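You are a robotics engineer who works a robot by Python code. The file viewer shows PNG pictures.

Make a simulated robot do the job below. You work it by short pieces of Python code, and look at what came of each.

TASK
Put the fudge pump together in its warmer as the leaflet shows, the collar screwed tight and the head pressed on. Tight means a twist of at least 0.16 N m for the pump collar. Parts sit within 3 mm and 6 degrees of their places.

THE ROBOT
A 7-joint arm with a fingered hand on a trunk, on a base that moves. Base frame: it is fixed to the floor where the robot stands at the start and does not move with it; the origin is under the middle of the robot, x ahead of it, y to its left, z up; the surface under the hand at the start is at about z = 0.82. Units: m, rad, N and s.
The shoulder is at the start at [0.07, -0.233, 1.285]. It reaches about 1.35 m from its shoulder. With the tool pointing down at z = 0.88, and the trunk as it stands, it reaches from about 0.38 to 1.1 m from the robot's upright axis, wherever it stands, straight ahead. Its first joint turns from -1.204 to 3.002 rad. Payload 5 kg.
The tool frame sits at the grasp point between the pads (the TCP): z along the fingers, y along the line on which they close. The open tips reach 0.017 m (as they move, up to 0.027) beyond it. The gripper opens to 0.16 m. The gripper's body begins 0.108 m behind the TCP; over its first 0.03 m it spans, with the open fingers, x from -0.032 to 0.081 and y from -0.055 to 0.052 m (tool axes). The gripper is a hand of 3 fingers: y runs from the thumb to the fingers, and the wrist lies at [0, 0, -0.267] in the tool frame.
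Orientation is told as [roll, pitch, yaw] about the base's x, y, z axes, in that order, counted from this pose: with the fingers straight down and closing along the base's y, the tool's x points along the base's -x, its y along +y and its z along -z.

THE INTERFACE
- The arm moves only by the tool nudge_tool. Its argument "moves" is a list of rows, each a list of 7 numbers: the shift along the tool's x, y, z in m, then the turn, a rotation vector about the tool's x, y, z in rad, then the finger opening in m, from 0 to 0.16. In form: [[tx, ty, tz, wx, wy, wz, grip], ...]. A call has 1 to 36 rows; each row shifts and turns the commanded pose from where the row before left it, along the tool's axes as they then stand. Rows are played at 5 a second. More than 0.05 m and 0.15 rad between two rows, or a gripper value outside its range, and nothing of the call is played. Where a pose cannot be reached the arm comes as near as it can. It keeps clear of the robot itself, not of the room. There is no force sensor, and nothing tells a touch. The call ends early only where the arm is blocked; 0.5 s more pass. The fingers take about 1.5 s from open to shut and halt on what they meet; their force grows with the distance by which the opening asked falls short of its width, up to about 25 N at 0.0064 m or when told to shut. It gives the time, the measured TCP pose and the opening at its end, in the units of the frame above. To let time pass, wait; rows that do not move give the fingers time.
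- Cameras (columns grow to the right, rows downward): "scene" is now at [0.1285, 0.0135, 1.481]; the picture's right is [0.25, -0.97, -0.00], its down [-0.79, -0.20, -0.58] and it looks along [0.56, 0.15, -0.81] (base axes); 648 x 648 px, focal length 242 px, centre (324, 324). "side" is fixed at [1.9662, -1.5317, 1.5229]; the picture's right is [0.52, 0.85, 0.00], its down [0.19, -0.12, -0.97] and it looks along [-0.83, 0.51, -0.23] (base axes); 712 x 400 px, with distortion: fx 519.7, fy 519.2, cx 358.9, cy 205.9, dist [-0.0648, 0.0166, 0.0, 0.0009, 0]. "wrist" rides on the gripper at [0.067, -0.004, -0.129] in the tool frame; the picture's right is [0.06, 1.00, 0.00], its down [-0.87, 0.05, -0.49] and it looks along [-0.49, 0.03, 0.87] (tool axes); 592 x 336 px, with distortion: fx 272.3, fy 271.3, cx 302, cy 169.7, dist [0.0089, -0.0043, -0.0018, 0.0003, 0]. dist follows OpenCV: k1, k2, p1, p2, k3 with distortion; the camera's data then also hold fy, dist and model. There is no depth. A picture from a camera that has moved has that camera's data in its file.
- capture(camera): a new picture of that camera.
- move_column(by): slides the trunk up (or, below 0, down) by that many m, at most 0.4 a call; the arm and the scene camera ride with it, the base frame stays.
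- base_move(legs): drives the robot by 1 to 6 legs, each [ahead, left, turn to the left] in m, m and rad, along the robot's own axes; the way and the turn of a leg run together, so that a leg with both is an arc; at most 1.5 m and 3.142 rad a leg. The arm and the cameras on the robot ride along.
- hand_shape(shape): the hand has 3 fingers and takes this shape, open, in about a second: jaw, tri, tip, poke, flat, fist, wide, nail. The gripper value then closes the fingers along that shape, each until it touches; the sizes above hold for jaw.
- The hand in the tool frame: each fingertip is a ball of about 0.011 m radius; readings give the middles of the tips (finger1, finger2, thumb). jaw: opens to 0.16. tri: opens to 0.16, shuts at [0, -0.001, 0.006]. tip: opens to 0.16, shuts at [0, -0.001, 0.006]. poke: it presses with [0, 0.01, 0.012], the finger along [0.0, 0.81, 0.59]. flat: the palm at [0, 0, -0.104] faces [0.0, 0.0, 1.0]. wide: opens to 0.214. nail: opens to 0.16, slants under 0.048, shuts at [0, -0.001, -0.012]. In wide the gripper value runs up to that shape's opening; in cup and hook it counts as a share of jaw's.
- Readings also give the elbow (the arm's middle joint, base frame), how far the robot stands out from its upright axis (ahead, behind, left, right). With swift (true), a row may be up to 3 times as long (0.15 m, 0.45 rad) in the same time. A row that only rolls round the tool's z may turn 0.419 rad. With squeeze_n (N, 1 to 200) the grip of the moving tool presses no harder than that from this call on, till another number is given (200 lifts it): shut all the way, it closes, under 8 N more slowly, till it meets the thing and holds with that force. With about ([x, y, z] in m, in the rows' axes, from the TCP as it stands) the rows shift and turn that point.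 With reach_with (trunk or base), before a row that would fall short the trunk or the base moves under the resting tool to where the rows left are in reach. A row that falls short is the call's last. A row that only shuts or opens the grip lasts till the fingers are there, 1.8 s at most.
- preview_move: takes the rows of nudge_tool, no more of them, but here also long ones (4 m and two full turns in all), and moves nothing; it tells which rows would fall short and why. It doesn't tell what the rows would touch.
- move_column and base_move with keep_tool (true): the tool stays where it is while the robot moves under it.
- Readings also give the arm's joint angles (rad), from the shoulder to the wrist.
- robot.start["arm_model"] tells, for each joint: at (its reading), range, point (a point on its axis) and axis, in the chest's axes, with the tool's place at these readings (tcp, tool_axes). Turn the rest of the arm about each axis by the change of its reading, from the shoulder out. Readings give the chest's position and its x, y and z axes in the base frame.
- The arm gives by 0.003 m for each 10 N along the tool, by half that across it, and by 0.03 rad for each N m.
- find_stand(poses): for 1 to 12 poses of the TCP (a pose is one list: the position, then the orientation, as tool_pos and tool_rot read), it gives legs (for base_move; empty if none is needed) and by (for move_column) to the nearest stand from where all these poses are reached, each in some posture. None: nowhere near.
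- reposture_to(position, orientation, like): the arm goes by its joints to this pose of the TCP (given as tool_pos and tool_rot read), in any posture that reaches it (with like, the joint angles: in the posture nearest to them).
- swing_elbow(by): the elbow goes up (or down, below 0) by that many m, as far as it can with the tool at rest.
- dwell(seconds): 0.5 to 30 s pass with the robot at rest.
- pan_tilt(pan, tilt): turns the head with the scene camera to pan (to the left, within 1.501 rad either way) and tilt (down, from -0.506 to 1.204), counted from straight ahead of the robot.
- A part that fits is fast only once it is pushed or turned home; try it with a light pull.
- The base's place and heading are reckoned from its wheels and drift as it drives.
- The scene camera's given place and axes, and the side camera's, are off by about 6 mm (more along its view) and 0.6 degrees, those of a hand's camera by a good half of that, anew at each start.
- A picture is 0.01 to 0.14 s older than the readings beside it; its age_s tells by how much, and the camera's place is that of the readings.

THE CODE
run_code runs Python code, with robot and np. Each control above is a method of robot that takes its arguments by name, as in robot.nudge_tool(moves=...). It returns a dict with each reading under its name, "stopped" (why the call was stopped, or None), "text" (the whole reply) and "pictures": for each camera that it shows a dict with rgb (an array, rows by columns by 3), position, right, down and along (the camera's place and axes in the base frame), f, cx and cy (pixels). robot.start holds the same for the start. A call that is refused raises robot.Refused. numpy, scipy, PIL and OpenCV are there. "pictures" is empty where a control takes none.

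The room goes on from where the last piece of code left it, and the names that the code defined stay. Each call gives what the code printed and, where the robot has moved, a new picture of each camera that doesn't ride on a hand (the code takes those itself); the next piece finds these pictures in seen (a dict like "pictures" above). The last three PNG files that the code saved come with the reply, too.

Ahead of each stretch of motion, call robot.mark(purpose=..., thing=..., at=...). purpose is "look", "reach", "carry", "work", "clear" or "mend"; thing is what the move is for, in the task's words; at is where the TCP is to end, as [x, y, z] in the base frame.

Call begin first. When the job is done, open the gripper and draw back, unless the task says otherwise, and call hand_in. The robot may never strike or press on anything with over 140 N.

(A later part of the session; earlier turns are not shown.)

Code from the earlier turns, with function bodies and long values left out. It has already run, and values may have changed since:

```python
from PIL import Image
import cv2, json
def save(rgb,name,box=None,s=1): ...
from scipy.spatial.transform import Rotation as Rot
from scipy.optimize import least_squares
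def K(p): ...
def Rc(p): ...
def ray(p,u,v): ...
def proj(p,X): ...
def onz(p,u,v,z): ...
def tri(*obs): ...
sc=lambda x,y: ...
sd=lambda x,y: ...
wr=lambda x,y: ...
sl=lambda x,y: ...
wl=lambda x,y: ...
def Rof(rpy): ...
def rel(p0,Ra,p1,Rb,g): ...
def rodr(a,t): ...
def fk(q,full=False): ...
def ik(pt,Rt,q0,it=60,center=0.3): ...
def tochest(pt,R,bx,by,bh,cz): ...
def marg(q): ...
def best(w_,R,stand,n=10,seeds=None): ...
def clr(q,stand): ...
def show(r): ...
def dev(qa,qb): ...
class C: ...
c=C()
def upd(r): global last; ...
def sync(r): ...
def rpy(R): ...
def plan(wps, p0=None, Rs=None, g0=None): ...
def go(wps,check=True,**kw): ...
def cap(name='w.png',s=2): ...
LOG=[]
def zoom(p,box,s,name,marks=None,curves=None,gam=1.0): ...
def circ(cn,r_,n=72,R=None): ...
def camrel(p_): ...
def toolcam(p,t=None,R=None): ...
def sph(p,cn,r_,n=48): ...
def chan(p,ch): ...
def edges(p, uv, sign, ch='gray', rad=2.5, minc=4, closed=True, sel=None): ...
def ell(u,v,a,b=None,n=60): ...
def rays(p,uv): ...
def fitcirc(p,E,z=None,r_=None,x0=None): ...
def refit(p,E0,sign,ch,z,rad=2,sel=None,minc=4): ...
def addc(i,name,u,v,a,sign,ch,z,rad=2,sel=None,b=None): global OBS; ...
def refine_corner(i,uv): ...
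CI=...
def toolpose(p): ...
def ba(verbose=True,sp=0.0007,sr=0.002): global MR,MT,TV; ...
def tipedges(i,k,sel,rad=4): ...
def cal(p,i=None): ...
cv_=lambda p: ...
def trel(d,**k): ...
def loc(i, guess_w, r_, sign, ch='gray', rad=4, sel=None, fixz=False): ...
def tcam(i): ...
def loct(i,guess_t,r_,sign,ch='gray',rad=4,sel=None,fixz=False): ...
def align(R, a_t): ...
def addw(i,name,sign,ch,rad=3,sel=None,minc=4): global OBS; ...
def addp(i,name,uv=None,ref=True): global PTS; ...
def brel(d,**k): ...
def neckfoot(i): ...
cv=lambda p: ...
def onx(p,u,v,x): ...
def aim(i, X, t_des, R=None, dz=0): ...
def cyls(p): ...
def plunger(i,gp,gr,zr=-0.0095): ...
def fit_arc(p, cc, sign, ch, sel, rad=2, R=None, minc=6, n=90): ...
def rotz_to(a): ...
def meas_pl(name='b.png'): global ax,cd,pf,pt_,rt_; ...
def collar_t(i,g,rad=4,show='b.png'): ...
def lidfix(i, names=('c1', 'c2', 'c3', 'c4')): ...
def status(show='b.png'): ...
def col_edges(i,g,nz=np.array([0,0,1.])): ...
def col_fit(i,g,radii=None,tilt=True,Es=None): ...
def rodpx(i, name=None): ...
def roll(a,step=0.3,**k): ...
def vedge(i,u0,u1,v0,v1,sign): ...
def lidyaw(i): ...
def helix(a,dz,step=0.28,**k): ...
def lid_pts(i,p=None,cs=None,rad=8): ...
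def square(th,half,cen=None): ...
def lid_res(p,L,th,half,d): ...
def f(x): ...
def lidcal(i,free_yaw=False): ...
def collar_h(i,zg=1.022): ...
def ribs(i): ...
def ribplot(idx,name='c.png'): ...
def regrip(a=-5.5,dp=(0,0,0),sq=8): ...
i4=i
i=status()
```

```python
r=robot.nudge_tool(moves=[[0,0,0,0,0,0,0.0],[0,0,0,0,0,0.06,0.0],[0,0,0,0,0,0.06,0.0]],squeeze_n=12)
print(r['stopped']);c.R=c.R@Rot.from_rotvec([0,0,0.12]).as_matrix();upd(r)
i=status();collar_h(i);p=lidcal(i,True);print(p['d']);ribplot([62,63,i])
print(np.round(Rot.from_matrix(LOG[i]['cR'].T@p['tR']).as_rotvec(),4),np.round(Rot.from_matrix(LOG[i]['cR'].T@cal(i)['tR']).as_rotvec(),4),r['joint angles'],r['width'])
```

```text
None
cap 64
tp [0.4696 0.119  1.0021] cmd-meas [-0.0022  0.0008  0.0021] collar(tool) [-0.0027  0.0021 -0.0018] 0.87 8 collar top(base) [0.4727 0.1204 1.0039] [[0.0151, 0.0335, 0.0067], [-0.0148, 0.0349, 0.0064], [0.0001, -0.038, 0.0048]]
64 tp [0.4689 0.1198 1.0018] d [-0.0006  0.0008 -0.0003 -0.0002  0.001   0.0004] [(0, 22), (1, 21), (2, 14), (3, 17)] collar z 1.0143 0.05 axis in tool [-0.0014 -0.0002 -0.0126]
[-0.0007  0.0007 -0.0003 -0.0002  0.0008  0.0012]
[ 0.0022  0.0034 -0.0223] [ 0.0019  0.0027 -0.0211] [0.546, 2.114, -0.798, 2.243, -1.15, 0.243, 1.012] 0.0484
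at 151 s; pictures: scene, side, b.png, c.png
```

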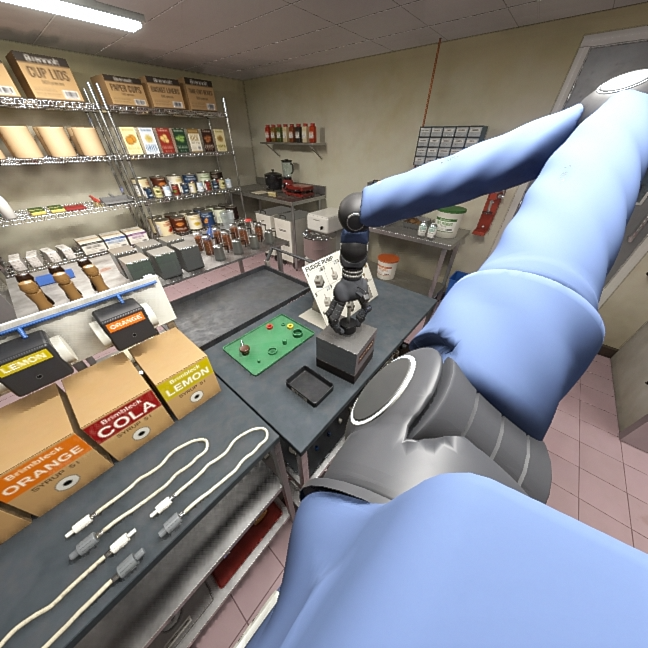

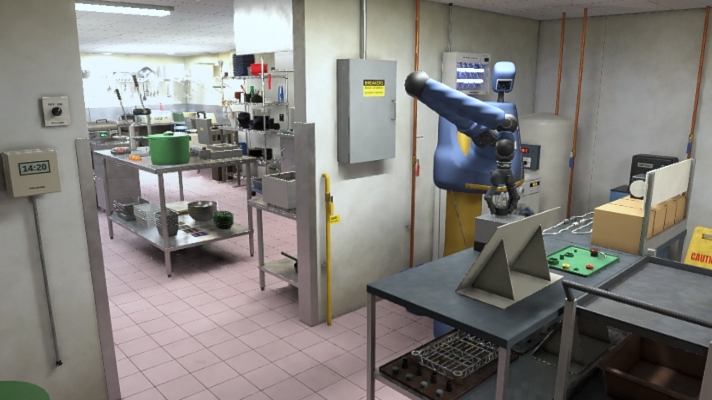

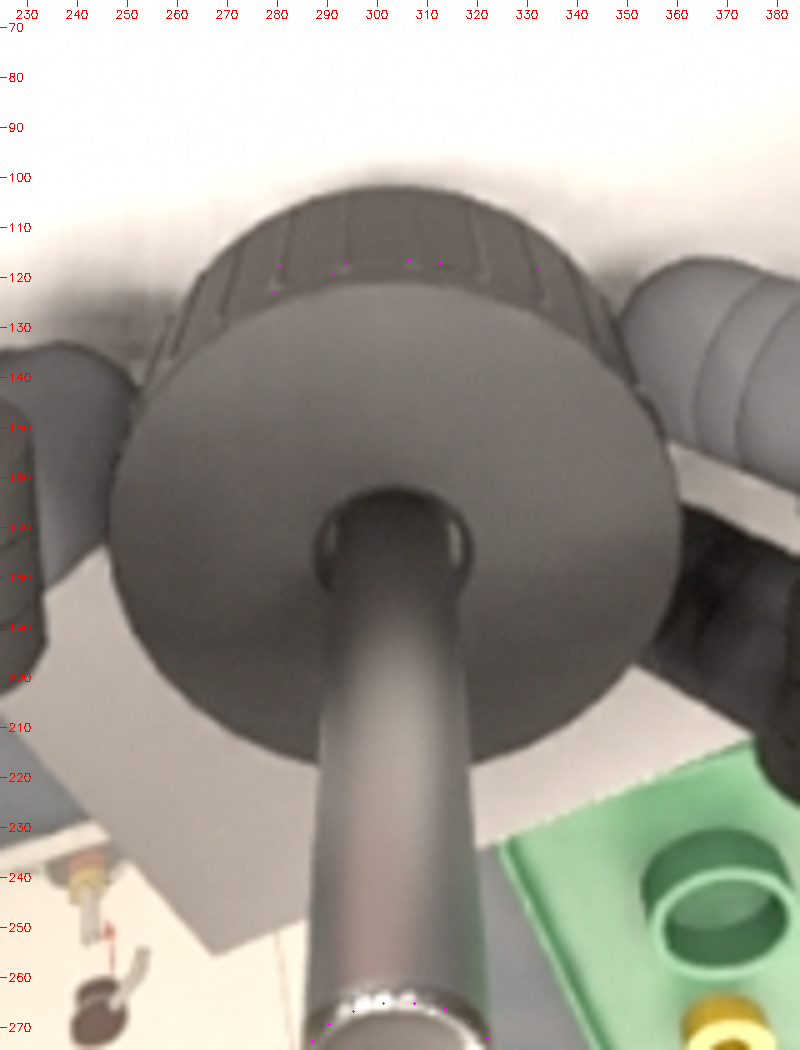

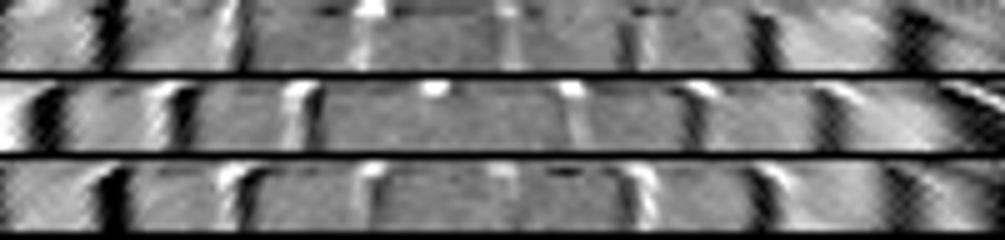

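```python
for j,p in enumerate(LOG):
    r=p['r']
    print(j,np.round(r['tool_pos'],4),np.round(r['tool_rot'],2),r['width'],np.round(np.array(r['fingertips']),4).tolist())
print(CI.keys())
for k in ('red','yel'): print(k,CI[k])
```

```text
0.0002, -0.0318, 0.0039]]
7 [0.7141 0.1752 0.9518] [-0.   0.  -0.9] 0.0354 [[0.0149, 0.0272, 0.0064], [-0.0145, 0.0286, 0.006], [-0.0002, -0.0289, 0.0041]]
8 [0.6942 0.1772 1.1248] [ 0.  -0.  -0.9] 0.0338 [[0.0149, 0.0272, 0.0064], [-0.0149, 0.0275, 0.0057], [0.0005, -0.0294, 0.0054]]
9 [0.4737 0.1174 1.1408] [ 0.01  0.   -0.9 ] 0.0337 [[0.0149, 0.0272, 0.0064], [-0.0149, 0.0275, 0.0057], [0.0005, -0.0294, 0.0054]]
10 [0.4699 0.1182 1.124 ] [ 0.01  0.01 -0.9 ] 0.0337 [[0.0149, 0.0272, 0.0064], [-0.0149, 0.0275, 0.0057], [0.0005, -0.0294, 0.0054]]
11 [0.47   0.1198 1.0686] [ 0.01  0.01 -0.9 ] 0.0125 [[0.0148, 0.0169, 0.0062], [-0.0149, 0.0173, 0.0058], [-0.0001, -0.0169, 0.005]]
12 [0.4698 0.12   1.0691] [ 0.01  0.01 -0.9 ] 0.1594 [[0.0151, 0.0877, 0.0075], [-0.0155, 0.0883, 0.0072], [-0.0001, -0.0861, 0.0068]]
13 [0.8114 0.188  0.9134] [0.  0.  0.6] 0.031 [[0.0152, 0.0253, -0.0117], [-0.0153, 0.0259, -0.012], [-0.0002, -0.0271, -0.0136]]
14 [0.817  0.188  0.8385] [-0.    0.    0.45] 0.031 [[0.0152, 0.0253, -0.0117], [-0.0153, 0.0259, -0.012], [-0.0002, -0.0271, -0.0136]]
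15 [0.8148 0.1862 0.8271] [-0.    0.    0.45] 0.0309 [[0.0152, 0.0253, -0.0117], [-0.0153, 0.0259, -0.012], [-0.0002, -0.0271, -0.0136]]
16 [0.8159 0.1851 0.8266] [-0.    0.    0.45] 0.0039 [[0.0148, 0.0116, -0.0121], [-0.0148, 0.013, -0.012], [0.0001, -0.0155, -0.0141]]
17 [0.8152 0.1848 0.8743] [-0.   -0.    0.45] 0.0001 [[0.0153, 0.0059, -0.0132], [-0.0148, 0.0071, -0.0124], [0.0, -0.0097, -0.015]]
18 [0.8166 0.1859 0.8557] [-0.    0.    0.45] 0.0309 [[0.0153, 0.0258, 0.0067], [-0.0154, 0.0246, 0.0065], [-0.0001, -0.0266, 0.004]]
19 [0.8143 0.1836 0.8436] [-0.    0.    0.45] 0.0305 [[0.0151, 0.026, 0.0075], [-0.0149, 0.0264, 0.0077], [-0.0006, -0.028, 0.0047]]
20 [0.8142 0.1837 0.8437] [-0.    0.    0.45] 0.002 [[0.0151, 0.0112, 0.0067], [-0.0152, 0.0131, 0.0078], [0.0004, -0.0142, 0.0048]]
21 [0.8153 0.1853 0.8488] [-0.    0.    0.45] 0.0016 [[0.0151, 0.0112, 0.0067], [-0.0149, 0.0122, 0.0069], [0.0, -0.013, 0.0056]]
22 [0.8099 0.1847 0.8827] [-0.   -0.    0.45] 0.0016 [[0.0151, 0.0112, 0.0067], [-0.0149, 0.0122, 0.0069], [0.0, -0.013, 0.0056]]
23 [0.4721 0.1149 1.0401] [0.  0.  0.3] 0.0017 [[0.015, 0.01, 0.0058], [-0.0149, 0.0122, 0.0069], [0.0, -0.013, 0.0056]]
24 [0.4719 0.1148 1.033 ] [0.  0.  0.3] 0.0264 [[0.0151, 0.0227, 0.0055], [-0.015, 0.0225, 0.006], [-0.0002, -0.0249, 0.0054]]
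25 [0.5239 0.1536 1.0567] [0.   0.01 0.5 ] 0.0497 [[0.0156, 0.0342, 0.0057], [-0.0151, 0.0354, 0.006], [-0.0007, -0.037, 0.005]]
26 [0.7014 0.2495 0.9243] [0.  0.  1.5] 0.0441 [[0.0146, 0.0336, 0.0059], [-0.0144, 0.033, 0.006], [0.0, -0.0335, 0.0051]]
27 [0.7066 0.2464 0.8917] [0.  0.  1.5] 0.0441 [[0.0146, 0.0336, 0.0059], [-0.0144, 0.033, 0.006], [0.0, -0.0335, 0.0051]]
28 [0.7053 0.2493 0.8893] [0.  0.  1.5] 0.0164 [[0.0151, 0.0217, 0.005], [-0.0155, 0.0182, 0.0058], [-0.0004, -0.0176, 0.0038]]
29 [0.474  0.1211 1.0941] [-0.   0.   1.5] 0.0165 [[0.0151, 0.0217, 0.005], [-0.0155, 0.0182, 0.0058], [-0.0004, -0.0176, 0.0038]]
30 [0.4746 0.117  1.0816] [ 0.03 -0.    1.5 ] 0.0165 [[0.0151, 0.0217, 0.005], [-0.0155, 0.0182, 0.0058], [-0.0004, -0.0176, 0.0038]]
31 [0.4739 0.117  1.0625] [ 0.03 -0.    1.5 ] 0.0165 [[0.0151, 0.0217, 0.005], [-0.0155, 0.0182, 0.0058], [-0.0004, -0.0176, 0.0038]]
32 [0.4761 0.1187 1.0322] [ 0.03 -0.    1.5 ] 0.0384 [[0.0151, 0.0303, 0.0057], [-0.0147, 0.0302, 0.0063], [-0.0009, -0.0315, 0.0055]]
33 [0.5053 0.1693 1.058 ] [0.   0.01 0.9 ] 0.035 [[0.0149, 0.028, 0.0056], [-0.0157, 0.0276, 0.006], [-0.0001, -0.0295, 0.0048]]
34 [0.692  0.3189 0.9535] [0.   0.01 0.9 ] 0.0317 [[0.0151, 0.0267, 0.0068], [-0.0152, 0.0246, 0.0061], [-0.0004, -0.0265, 0.005]]
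35 [0.6933 0.3172 0.9171] [0.   0.01 0.9 ] 0.0317 [[0.0151, 0.0267, 0.0068], [-0.0152, 0.0246, 0.0061], [-0.0004, -0.0265, 0.005]]
36 [0.6934 0.3172 0.9168] [0.   0.01 0.9 ] 0.004 [[0.015, 0.0122, 0.0072], [-0.0152, 0.0064, 0.0036], [0.0007, -0.0138, 0.0045]]
37 [0.6945 0.3175 0.9521] [0.   0.01 0.9 ] 0.0019 [[0.015, 0.0122, 0.0072], [-0.0153, 0.0043, 0.0041], [0.0007, -0.0138, 0.0045]]
38 [0.4732 0.1253 1.1195] [0.07 0.04 0.9 ] 0.0021 [[0.0143, 0.0106, 0.007], [-0.0153, 0.0043, 0.0041], [0.0007, -0.0138, 0.0045]]
39 [0.4754 0.1243 1.1088] [0.06 0.03 0.9 ] 0.0021 [[0.0143, 0.0106, 0.007], [-0.0153, 0.0043, 0.0041], [0.0007, -0.0138, 0.0045]]
40 [0.4747 0.1249 1.0873] [0.06 0.03 0.9 ] 0.0021 [[0.0143, 0.0106, 0.007], [-0.0153, 0.0043, 0.0041], [0.0007, -0.0138, 0.0045]]
41 [0.4741 0.1238 1.0657] [0.06 0.03 0.9 ] 0.0019 [[0.0143, 0.0106, 0.007], [-0.0153, 0.0043, 0.0041], [0.0007, -0.0138, 0.0045]]
42 [0.4739 0.1241 1.0641] [0.06 0.03 0.9 ] 0.035 [[0.0154, 0.0279, 0.0066], [-0.0151, 0.0276, 0.0058], [0.0008, -0.0286, 0.0049]]
43 [0.4767 0.1298 1.1111] [0.   0.01 1.15] 0.0598 [[0.0153, 0.0395, 0.0076], [-0.015, 0.0398, 0.0055], [0.0003, -0.042, 0.0045]]
44 [0.7884 0.3158 0.8787] [-0.  -0.   2.4] 0.0742 [[0.0153, 0.047, 0.0062], [-0.0158, 0.0474, 0.0063], [-0.0001, -0.049, 0.0046]]
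45 [0.7871 0.3139 0.8459] [-0.  -0.   2.4] 0.0742 [[0.0153, 0.047, 0.0062], [-0.0158, 0.0474, 0.0063], [-0.0001, -0.049, 0.0046]]
46 [0.7776 0.3093 0.9065] [0.   0.   2.55] 0.0502 [[0.015, 0.0367, 0.0064], [-0.0144, 0.0338, 0.0054], [0.0004, -0.0362, 0.0034]]
47 [0.4687 0.1215 1.1105] [ 0.   -0.   -2.83] 0.0502 [[0.015, 0.0367, 0.0064], [-0.0144, 0.0338, 0.0054], [0.0004, -0.0362, 0.0034]]
48 [0.469  0.1198 1.0751] [ 0.   -0.   -2.83] 0.0502 [[0.015, 0.0367, 0.0064], [-0.0144, 0.0338, 0.0054], [0.0004, -0.0362, 0.0034]]
49 [0.4679 0.1183 1.0198] [ 0.   -0.   -2.83] 0.0502 [[0.015, 0.0367, 0.0064], [-0.0144, 0.0338, 0.0054], [0.0004, -0.0362, 0.0034]]
50 [0.4689 0.1195 1.0135] [ 0.   -0.   -2.83] 0.0502 [[0.015, 0.0342, 0.0055], [-0.0144, 0.0338, 0.0054], [0.0006, -0.0357, 0.0043]]
51 [0.4682 0.1195 1.0118] [ 0.01 -0.   -2.83] 0.0506 [[0.015, 0.0342, 0.0055], [-0.0144, 0.0338, 0.0054], [0.0006, -0.0357, 0.0043]]
52 [0.4707 0.1215 1.0107] [ 0.   -0.    1.95] 0.0508 [[0.015, 0.0342, 0.0055], [-0.0152, 0.0323, 0.0062], [-0.0004, -0.0365, 0.0036]]
53 [0.4725 0.1185 1.0113] [-0.01  0.   -0.05] 0.0501 [[0.015, 0.0346, 0.006], [-0.0152, 0.0323, 0.0062], [-0.0005, -0.0371, 0.0058]]
54 [0.4694 0.1187 1.0105] [ 0.   -0.01 -2.05] 0.0496 [[0.0153, 0.0351, 0.0066], [-0.0157, 0.0336, 0.0073], [-0.0004, -0.0375, 0.0049]]
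55 [0.4708 0.1221 1.01  ] [ 0.   -0.01 -2.83] 0.0502 [[0.0153, 0.0351, 0.0066], [-0.0146, 0.0367, 0.006], [-0.0004, -0.0375, 0.0049]]
56 [0.4695 0.1188 1.0087] [0.  0.  0.7] 0.0498 [[0.015, 0.0345, 0.0052], [-0.0143, 0.0348, 0.0062], [-0.0004, -0.0375, 0.0049]]
57 [0.4707 0.1197 1.0068] [-0.    0.   -2.05] 0.0498 [[0.015, 0.0345, 0.0052], [-0.0143, 0.0348, 0.0062], [-0.0004, -0.0375, 0.0049]]
58 [0.4716 0.1187 1.0061] [-0.   -0.   -2.83] 0.0501 [[0.0158, 0.0343, 0.0058], [-0.0152, 0.035, 0.0065], [-0.0004, -0.0375, 0.0049]]
59 [0.4707 0.1188 1.0054] [-0.  -0.   0.7] 0.0495 [[0.0158, 0.0343, 0.0058], [-0.0152, 0.035, 0.0065], [-0.0004, -0.0375, 0.0049]]
60 [0.4706 0.1185 1.0036] [-0.   -0.01 -2.04] 0.0494 [[0.0144, 0.0346, 0.0059], [-0.0148, 0.0341, 0.0062], [0.0003, -0.0377, 0.0051]]
61 [0.47   0.1209 1.0025] [ 0.   -0.   -2.83] 0.0498 [[0.0154, 0.0346, 0.0056], [-0.0147, 0.0354, 0.0081], [-0.0005, -0.0371, 0.0049]]
62 [0.4715 0.1199 1.0035] [ 0.   -0.    1.65] 0.0487 [[0.0151, 0.0346, 0.0067], [-0.0147, 0.0354, 0.0081], [-0.0005, -0.0371, 0.0049]]
63 [0.4703 0.118  1.0031] [ 0.   -0.   -0.13] 0.0481 [[0.0159, 0.0347, 0.0052], [-0.0147, 0.0354, 0.0081], [0.0001, -0.038, 0.0048]]
64 [0.4699 0.1184 1.0022] [-0.    0.   -0.25] 0.0484 [[0.0151, 0.0335, 0.0067], [-0.0148, 0.0349, 0.0064], [0.0001, -0.038, 0.0048]]
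dict_keys(['neck', 'cyl', 'yel', 'red', 'collar', 'hold', 'cyl2', 'rod2'])
red [np.float64(0.8325693939420892), np.float64(0.24791095602095287), np.float64(0.8334855905290287), np.float64(0.014330304771430628)]
yel [np.float64(0.7784291691117854), np.float64(0.17400710367541475), np.float64(0.832917899843377), np.float64(0.01436417145725048)]
at 151 s; pictures: none, as the robot has not moved
```

```python
def sheet(idx,name,box=(130,40,470,300),s=2):
    ims=[np.array(Image.fromarray(LOG[j]['rgb']).crop(box).resize(((box[2]-box[0])*s,(box[3]-box[1])*s),Image.BICUBIC)) for j in idx]
    rows=[np.hstack(ims[k:k+2]) for k in range(0,len(ims),2)]
    Image.fromarray(np.vstack(rows)).save(name)
sheet([13,15,16,17],'a.png');sheet([18,19,44,22],'b.png',box=(0,0,592,336),s=1)
Image.fromarray(LOG[18]['rgb']).resize((1184,672),Image.BICUBIC).save('c.png')
```

```text
at 151 s; pictures: a.png, b.png, c.png
```

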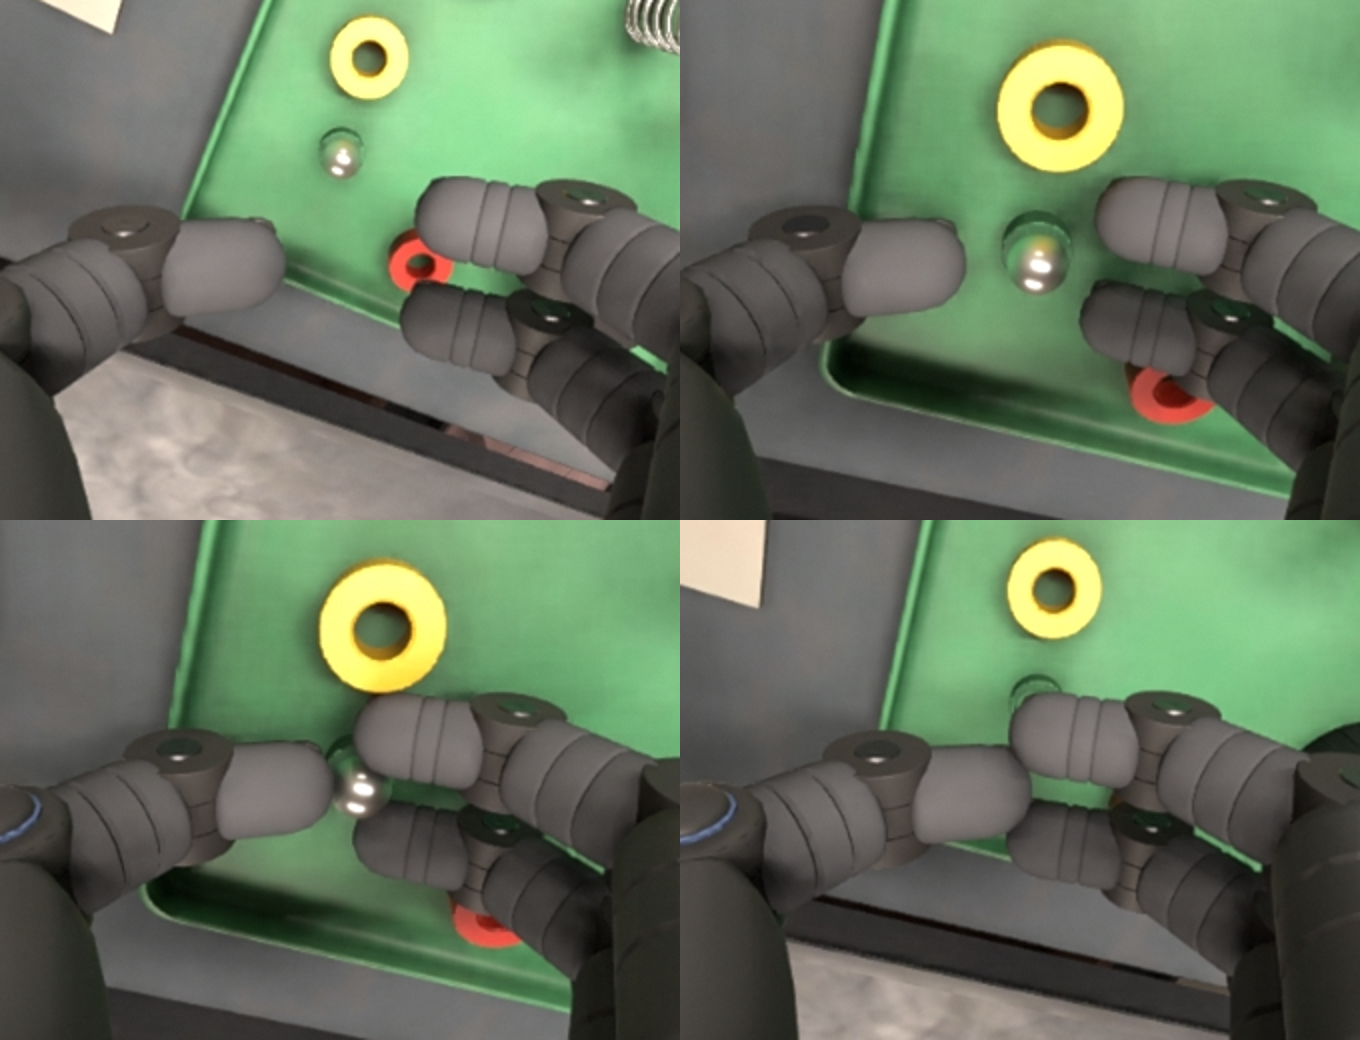

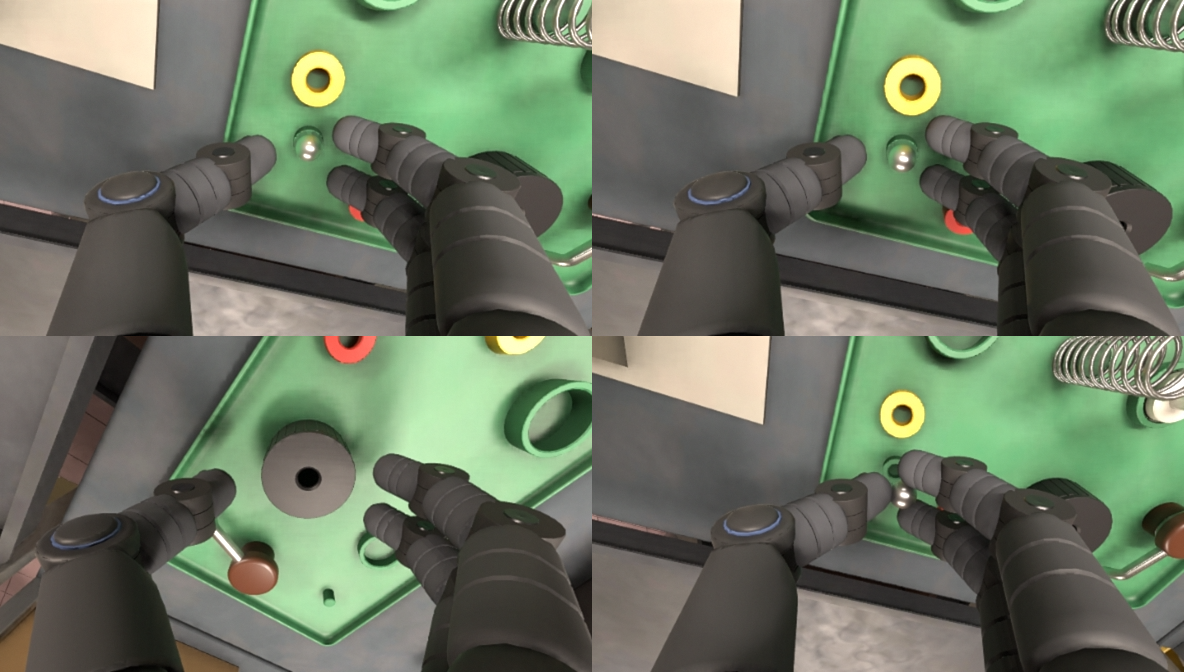

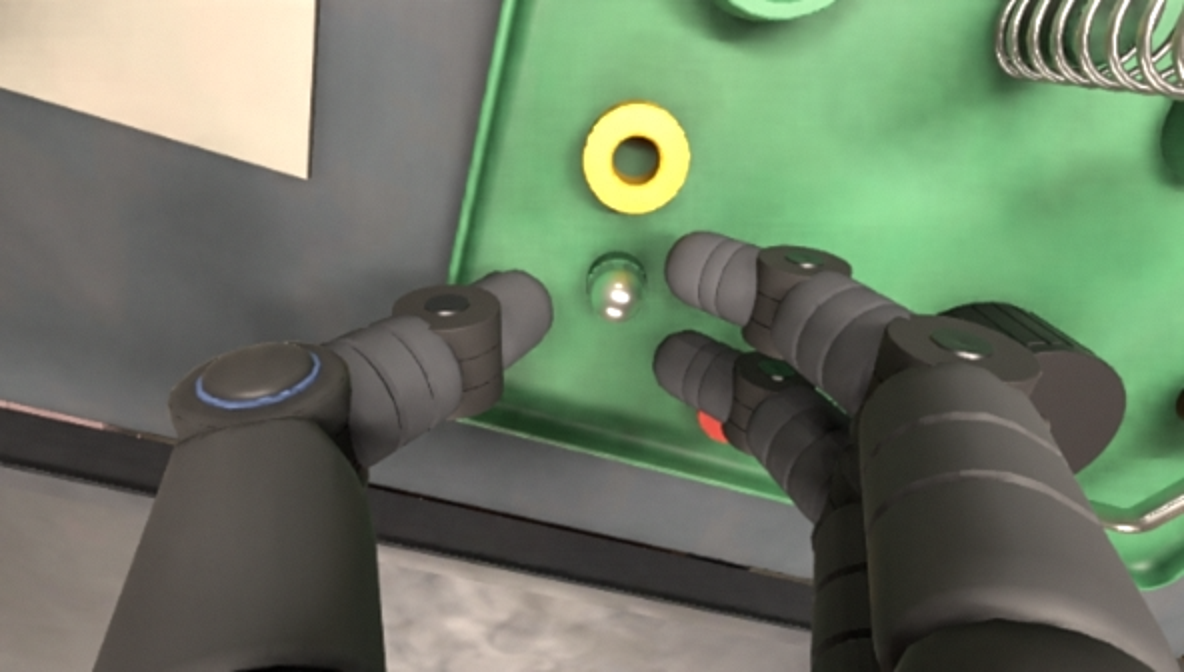

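```python
def ortho(p,x0,x1,y0,y1,z,res=0.0004):
    xs=np.arange(x1,x0,-res);ys=np.arange(y1,y0,-res)
    X,Y=np.meshgrid(xs,ys,indexing='ij');P=np.stack([X.ravel(),Y.ravel(),np.full(X.size,z)],1)
    uv=proj(p,P).reshape(X.shape+(2,)).astype(np.float32)
    im=cv2.remap(np.asarray(p['rgb']),uv[...,0],uv[...,1],cv2.INTER_CUBIC)
    for x in np.arange(np.ceil(x0*50)/50,x1,0.02):
        r_=int((x1-x)/res);cv2.line(im,(0,r_),(8,r_),(255,0,0),1);cv2.putText(im,'%.2f'%x,(9,r_+4),0,0.38,(255,0,0),1)
    for y in np.arange(np.ceil(y0*50)/50,y1,0.02):
        c_=int((y1-y)/res);cv2.line(im,(c_,0),(c_,8),(255,0,0),1);cv2.putText(im,'%.2f'%y,(c_-14,20),0,0.38,(255,0,0),1)
    return im
for j,n in ((4,'a.png'),(44,'b.png'),(13,'c.png')):
    print(j,LOG[j]['r']['tool_pos'],LOG[j]['r']['tool_rot'])
    Image.fromarray(ortho(cal(j),0.62,0.90,0.10,0.48,0.829)).save(n)
for j in range(0,7): print(j,LOG[j]['r']['tool_pos'],LOG[j]['r']['tool_rot'])
```

```text
4 [0.7106, 0.1714, 0.9513] [-0.001, 0.0, -0.9]
44 [0.7884, 0.3158, 0.8787] [-0.001, -0.002, 2.399]
13 [0.8114, 0.188, 0.9134] [0.001, 0.005, 0.597]
0 [0.4664, -0.1191, 1.2121] [0.004, 0.001, 0.1]
1 [0.4682, -0.1131, 1.2125] [0.007, -0.003, 0.106]
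2 [0.4595, 0.0986, 1.0744] [-0.003, -0.002, 0.298]
3 [0.7159, 0.1713, 1.0181] [-0.001, 0.002, -0.9]
4 [0.7106, 0.1714, 0.9513] [-0.001, 0.0, -0.9]
5 [0.7141, 0.1752, 0.952] [-0.001, 0.0, -0.9]
6 [0.7141, 0.1752, 0.952] [-0.001, 0.0, -0.9]
at 151 s; pictures: a.png, b.png, c.png
```

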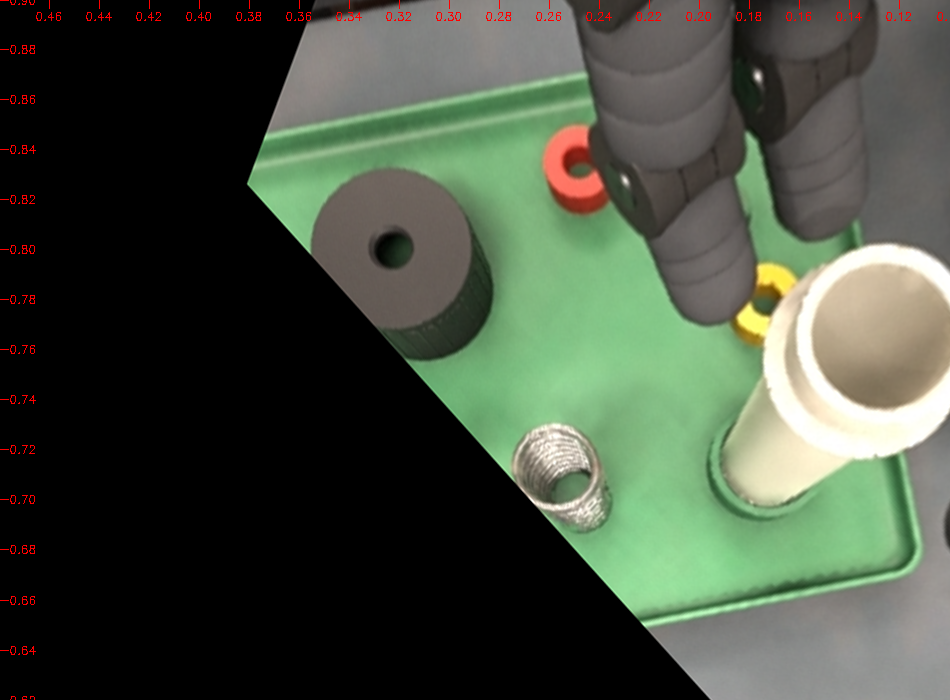

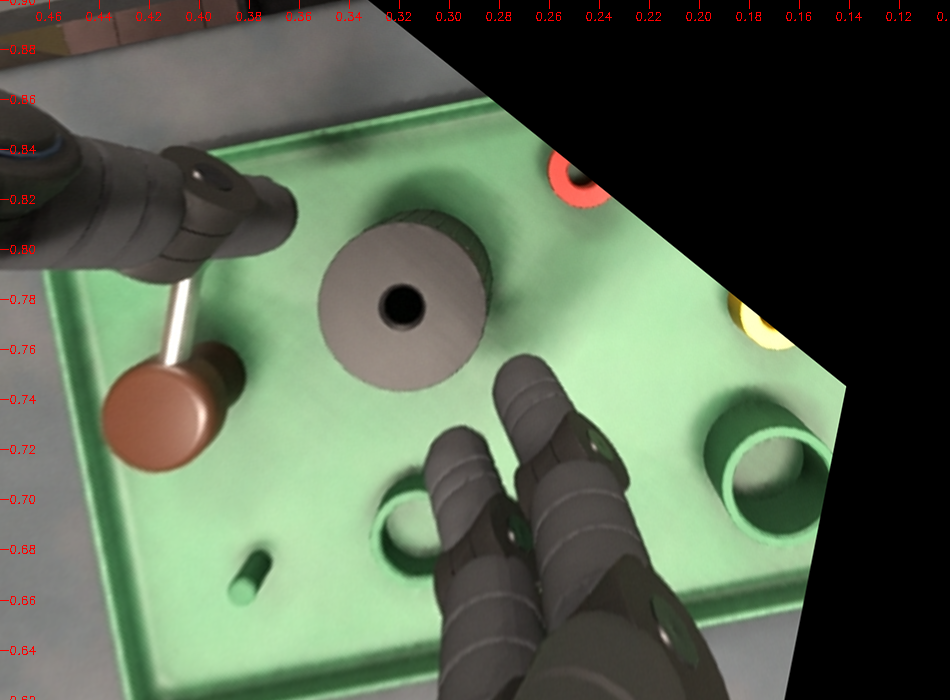

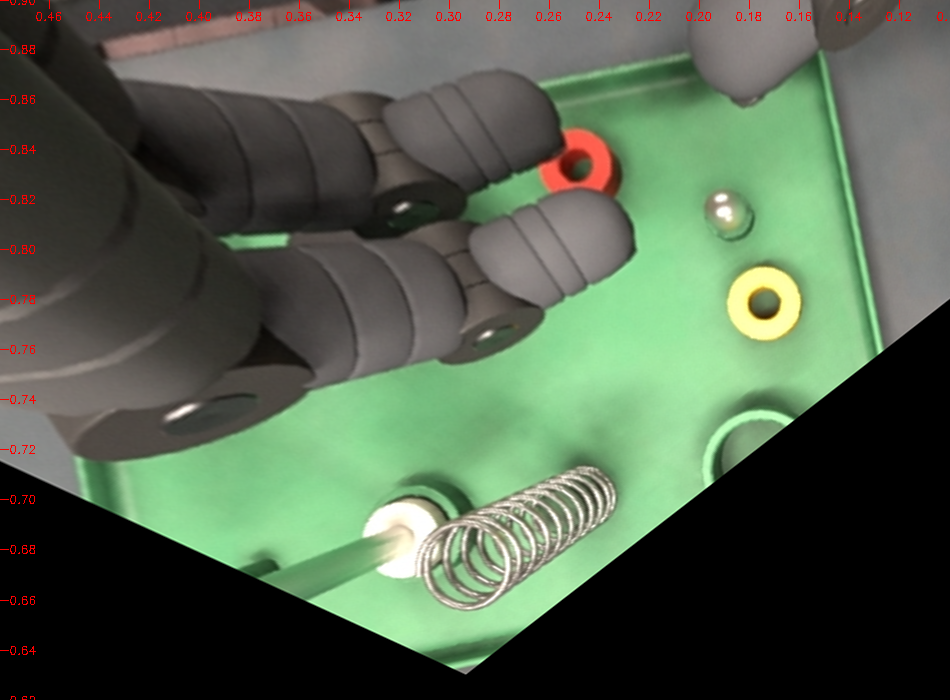

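```python
robot.mark(purpose='clear',thing='pump collar',at=[0.472,0.121,1.11])
go([dict(g=0.068,n=1),dict(p=c.p+[0,0,0.035],n=1),dict(p=c.p+[0,0,0.075],n=1),dict(p=c.p+[0.002,0.001,0.105],n=1)])
red=np.array(CI['red'][:3]);Rr=Rof([0,0,0.4]);OFFT=np.array([0.0026,-0.0012,-0.003])
hov=red+[0,0,0.04]-Rr@[0,0.0024,0]-OFFT
robot.mark(purpose='reach',thing='red ring',at=[float(red[0]),float(red[1]),0.842])
go([dict(p=[0.51,0.137,1.115],R=Rof([0,0,-0.17]),g=0.062,n=1),dict(p=[0.62,0.175,1.06],R=Rof([0,0,0.03]),g=0.05),dict(p=hov+[-0.03,-0.012,0.045],R=Rof([0,0,0.36]),g=0.034),dict(p=hov,R=Rr,n=2),dict(n=1)])
cap('w.png');i=len(LOG)-1
E,cc=loc(i,red,0.0143,-1,'rg',6)
zoom(cal(i),(225,85,385,245),5,'b.png',curves=[E])
```

```text
t 153.7 cmd [0.4694 0.1208 1.1092] [ 0.    0.   -0.27] meas [0.4741, 0.1242, 1.1058] [-0.002, 0.003, -0.261] w 0.0679 q [0.503, 2.241, -0.625, 2.22, -1.194, 0.438, 1.012] chest [-0.1094, 0.6208, 1.2841]
t 157.8 cmd [0.8309 0.2469 0.8765] [0.  0.  0.4] meas [0.8353, 0.2499, 0.8745] [-0.004, 0.008, 0.408] w 0.0341 q [-0.876, 2.26, 0.187, 1.513, -0.784, 0.454, 0.494] chest [-0.1053, 0.6206, 1.2848]
cap 65
base [0.8332 0.2463 0.8328 0.0143] tool [ 0.0025 -0.0026  0.0415] sd 0.23 60
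at 158 s; pictures: scene, side, w.png, b.png
```

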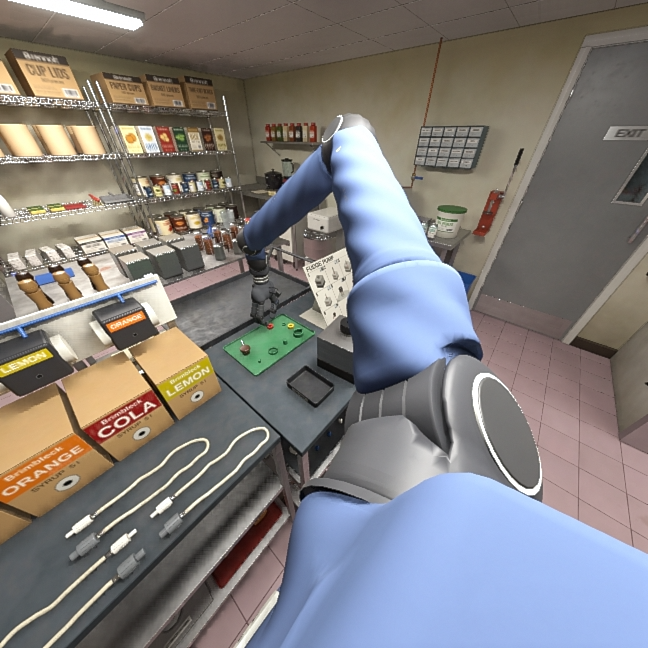

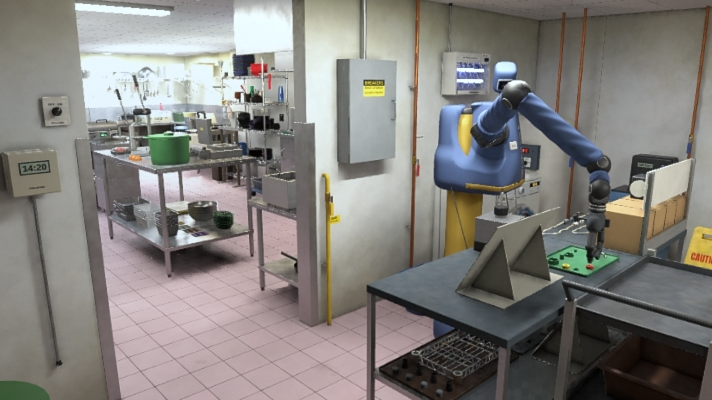

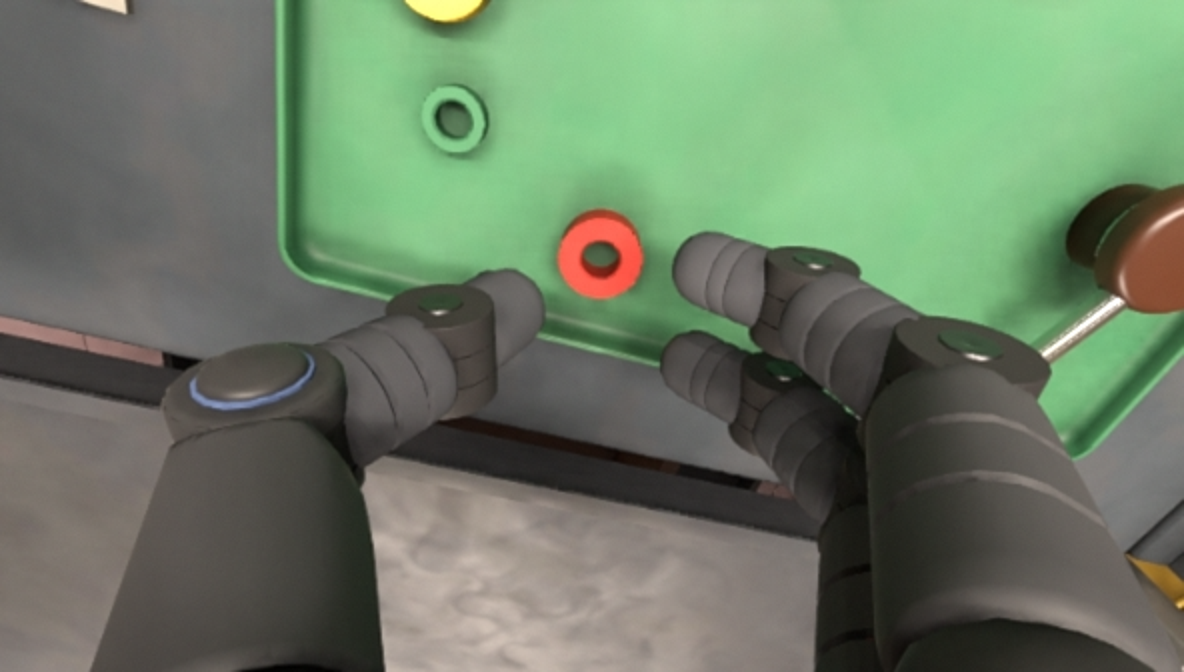

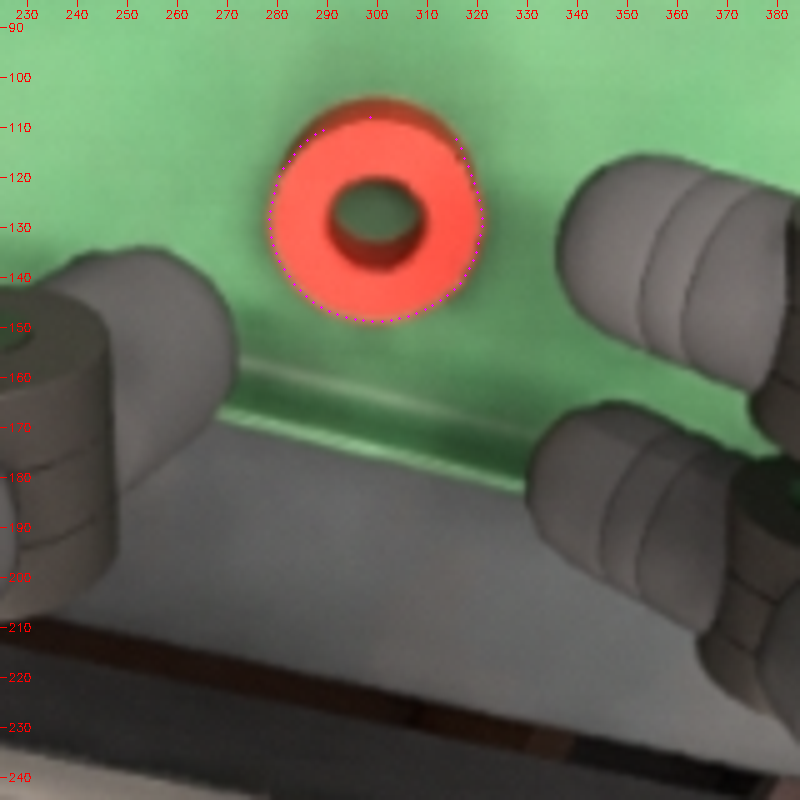

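```python
def ringfit(i,g,ch='rg',R0=0.0143,tool=False,sel=None,up=None):
    # top outer rim (far half + sides), top inner rim; returns centre, hole radius, height
    p=tcam(i) if tool else cal(i);up=np.array([0,0,-1.0 if tool else 1.0]);cc=np.array(g,float)
    ok=(lambda q:True) if sel is None else sel
    for k in range(3):
        c0=proj(p,cc)
        Eo=edges(p,proj(p,circ(cc,R0,90)),-1,ch,4 if k==0 else 1.5,4,sel=lambda q:q[1]>c0[1]-3 and ok(q))
        Et=edges(p,proj(p,circ(cc,R0,90)),-1,'gray',2 if k==0 else 1.2,3,sel=lambda q:q[1]<c0[1]-15 and ok(q))
        f,sd=fitcirc(p,np.vstack([Eo,Et]),r_=R0,x0=cc);cc=f[:3]
    Ei=edges(p,proj(p,circ(cc,0.0064,40)),1,'r',1.5,4)
    fi,sdi=fitcirc(p,Ei,z=cc[2],x0=cc)
    Eb=edges(p,proj(p,circ(cc-up*0.0102,R0,90)),-1,ch,2,4,sel=lambda q:q[1]<c0[1]-19 and ok(q))
    D=rays(p,Eb)@Rc(p).T;o=p['position']
    s=least_squares(lambda z:(np.linalg.norm((o+D*((z[0]-o[2])/D[:,2])[:,None])[:,:2]-cc[:2],axis=1)-R0)*1000,[cc[2]-up[2]*0.01],x_scale=0.001)
    print('top',cc,round(sd,2),'hole',fi,round(sdi,2),'h',round(abs(cc[2]-s.x[0]),4))
    return cc,fi,[Eo,Et,Ei,Eb]
cc,fi,Es=ringfit(65,cc[:3]);p=cal(65);print(p['tp'],p['tR'].T@(cc-p['tp']))
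zoom(p,(265,95,335,160),12,'b.png',curves=Es)
for j in (14,15,18,19):
    y_,_,_=ringfit(j,np.array(CI['yel'][:3]),'yb')
```

```text
top [0.8338 0.2465 0.8315] 0.07 hole [0.8337 0.2466 0.8315 0.0066] 0.12 h 0.0105
[0.8346 0.2499 0.8743] [ 0.0019 -0.0026  0.0428]
top [0.7784 0.1739 0.8342] 0.09 hole [0.7782 0.1738 0.8342 0.0064] 0.04 h 0.0084
top [0.7784 0.1738 0.8342] 0.07 hole [0.7782 0.1737 0.8342 0.0064] 0.04 h 0.0084
top [0.7783 0.1737 0.8352] 0.09 hole [0.7781 0.1736 0.8352 0.0064] 0.06 h 0.0082
top [0.7784 0.1738 0.8346] 0.07 hole [0.7781 0.1736 0.8346 0.0064] 0.05 h 0.0084
at 158 s; pictures: b.png
```

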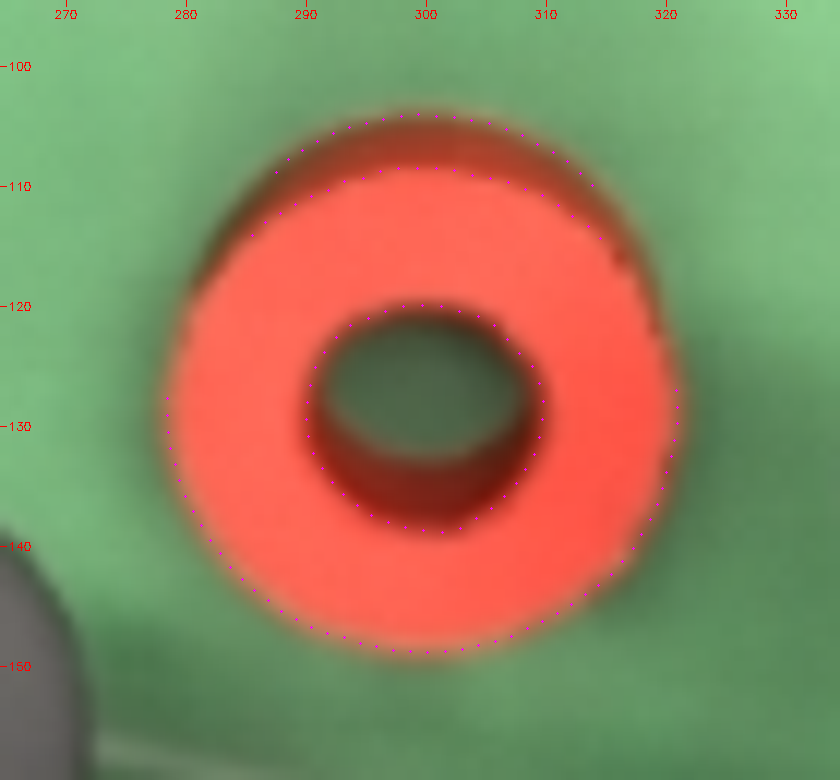

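```python
X=onz(p,*proj(p,cc),0.8333);print(X)
tgt=aim(65,X,[0,0.0024,0.0085]);print(tgt,c.p)
go([dict(p=tgt+[0,0,0.012],n=2),dict(p=tgt,n=2),dict(n=1)])
cap('w.png');i=len(LOG)-1
cc,fi,Es=ringfit(i,X);p=cal(i);print(p['tp'],p['tR'].T@(cc-p['tp']),last['fingertips'])
zoom(p,(225,85,385,245),5,'b.png',curves=Es)
```

```text
[0.8332 0.2462 0.8333]
[0.8304 0.2411 0.844 ] [0.8309 0.2469 0.8765]
t 158.9 cmd [0.8304 0.2411 0.844 ] [0.  0.  0.4] meas [0.8339, 0.2428, 0.8425] [-0.004, 0.008, 0.408] w 0.0341 q [-0.929, 2.25, 0.194, 1.499, -0.75, 0.431, 0.494] chest [-0.1052, 0.6206, 1.2848]
cap 66
top [0.8348 0.2472 0.8323] 0.08 hole [0.8346 0.247  0.8323 0.0067] 0.1 h 0.0112
[0.833  0.2428 0.8425] [-0.0034  0.0034  0.0102] [[0.0153, 0.0277, 0.0071], [-0.0151, 0.0271, 0.0063], [-0.0002, -0.029, 0.005]]
at 159 s; pictures: scene, side, w.png, b.png
```

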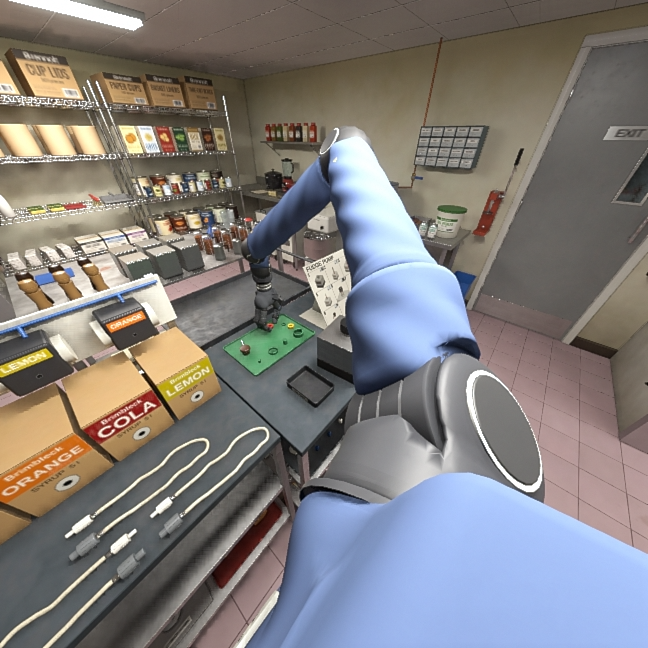

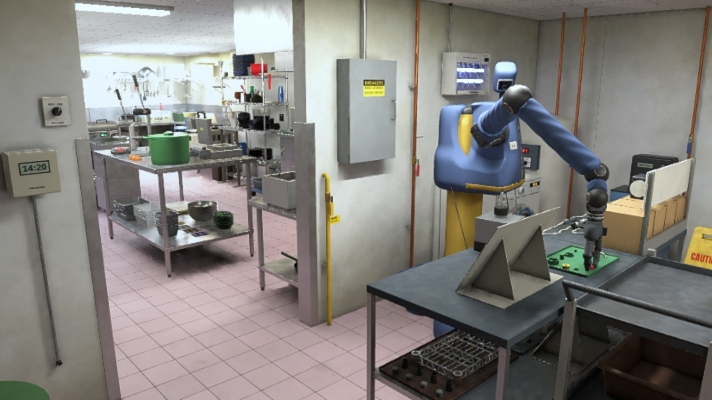

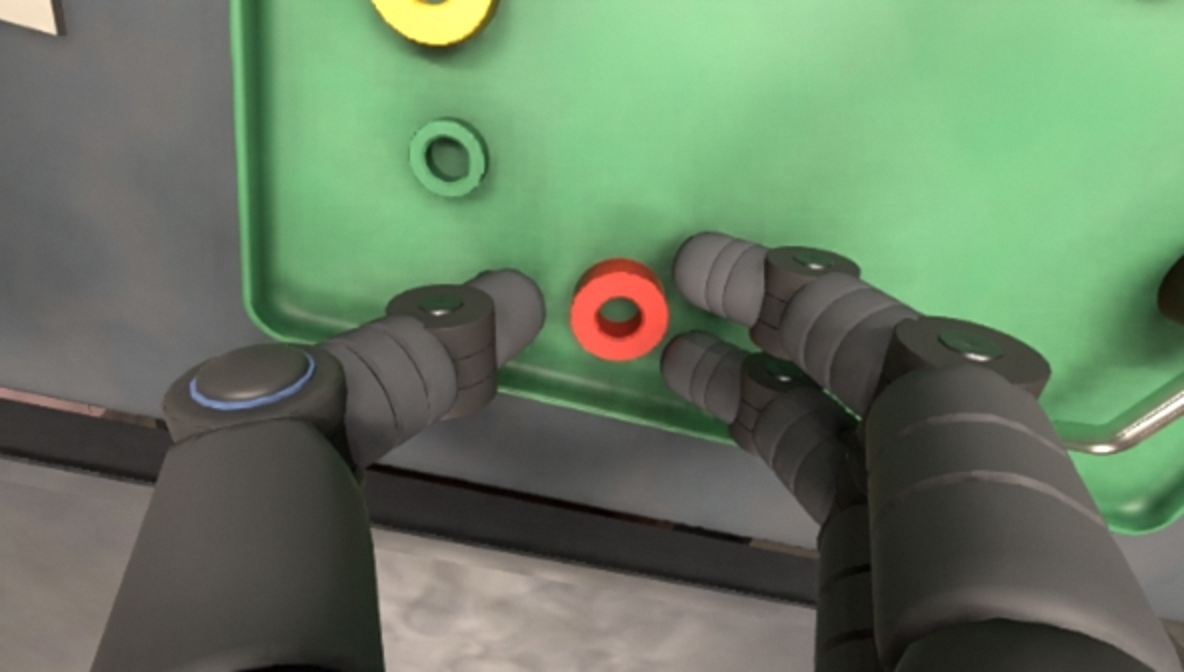

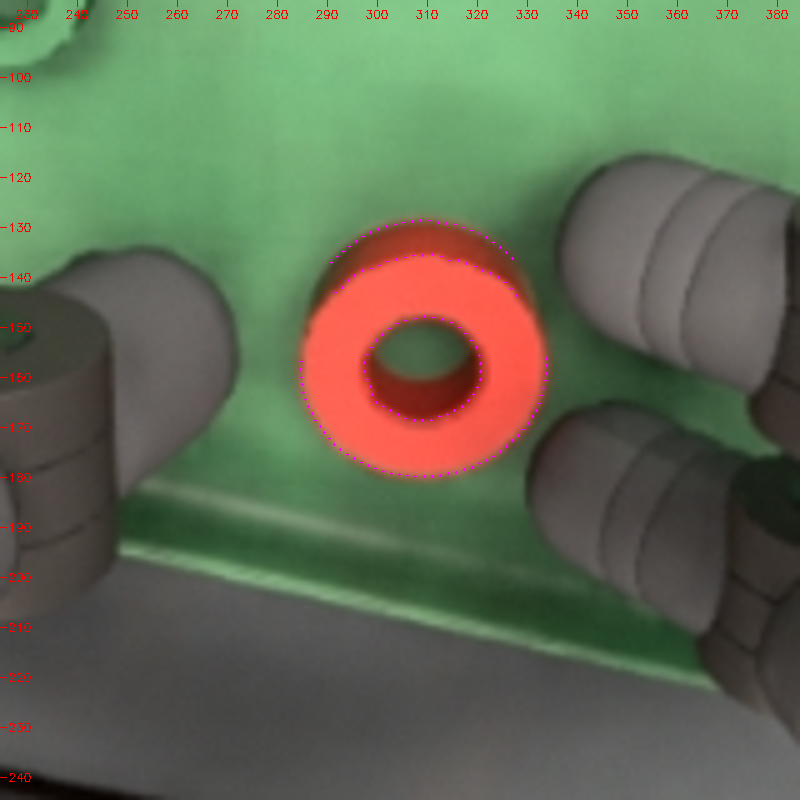

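```python
go([trel([-0.002,0.0008,0.0017],n=1),dict(g=0.0,n=1)],squeeze_n=5)
cap('w.png');i=len(LOG)-1
cc,fi,Es=ringfit(i,[0.0,0.0024,0.006],R0=0.014,tool=True,sel=lambda q:q[0]<322 and q[0]>286);p=cal(i);print(p['tp'],last['fingertips'])
zoom(cal(i),(225,85,385,245),5,'b.png',curves=Es)
```

```text
t 159.8 cmd [0.832  0.2426 0.8423] [0.  0.  0.4] meas [0.8351, 0.2432, 0.8432] [-0.005, 0.004, 0.409] w 0.0193 q [-0.934, 2.253, 0.197, 1.496, -0.747, 0.431, 0.497] chest [-0.1058, 0.6207, 1.2848]
cap 67
top [0.0002 0.0021 0.0069] 0.05 hole [0.0004 0.0021 0.0069 0.0065] 0.08 h 0.0106
[0.8347 0.2435 0.8426] [[0.0148, 0.0212, 0.0073], [-0.0144, 0.0203, 0.0058], [-0.0003, -0.0221, 0.0047]]
at 160 s; pictures: scene, side, w.png, b.png
```

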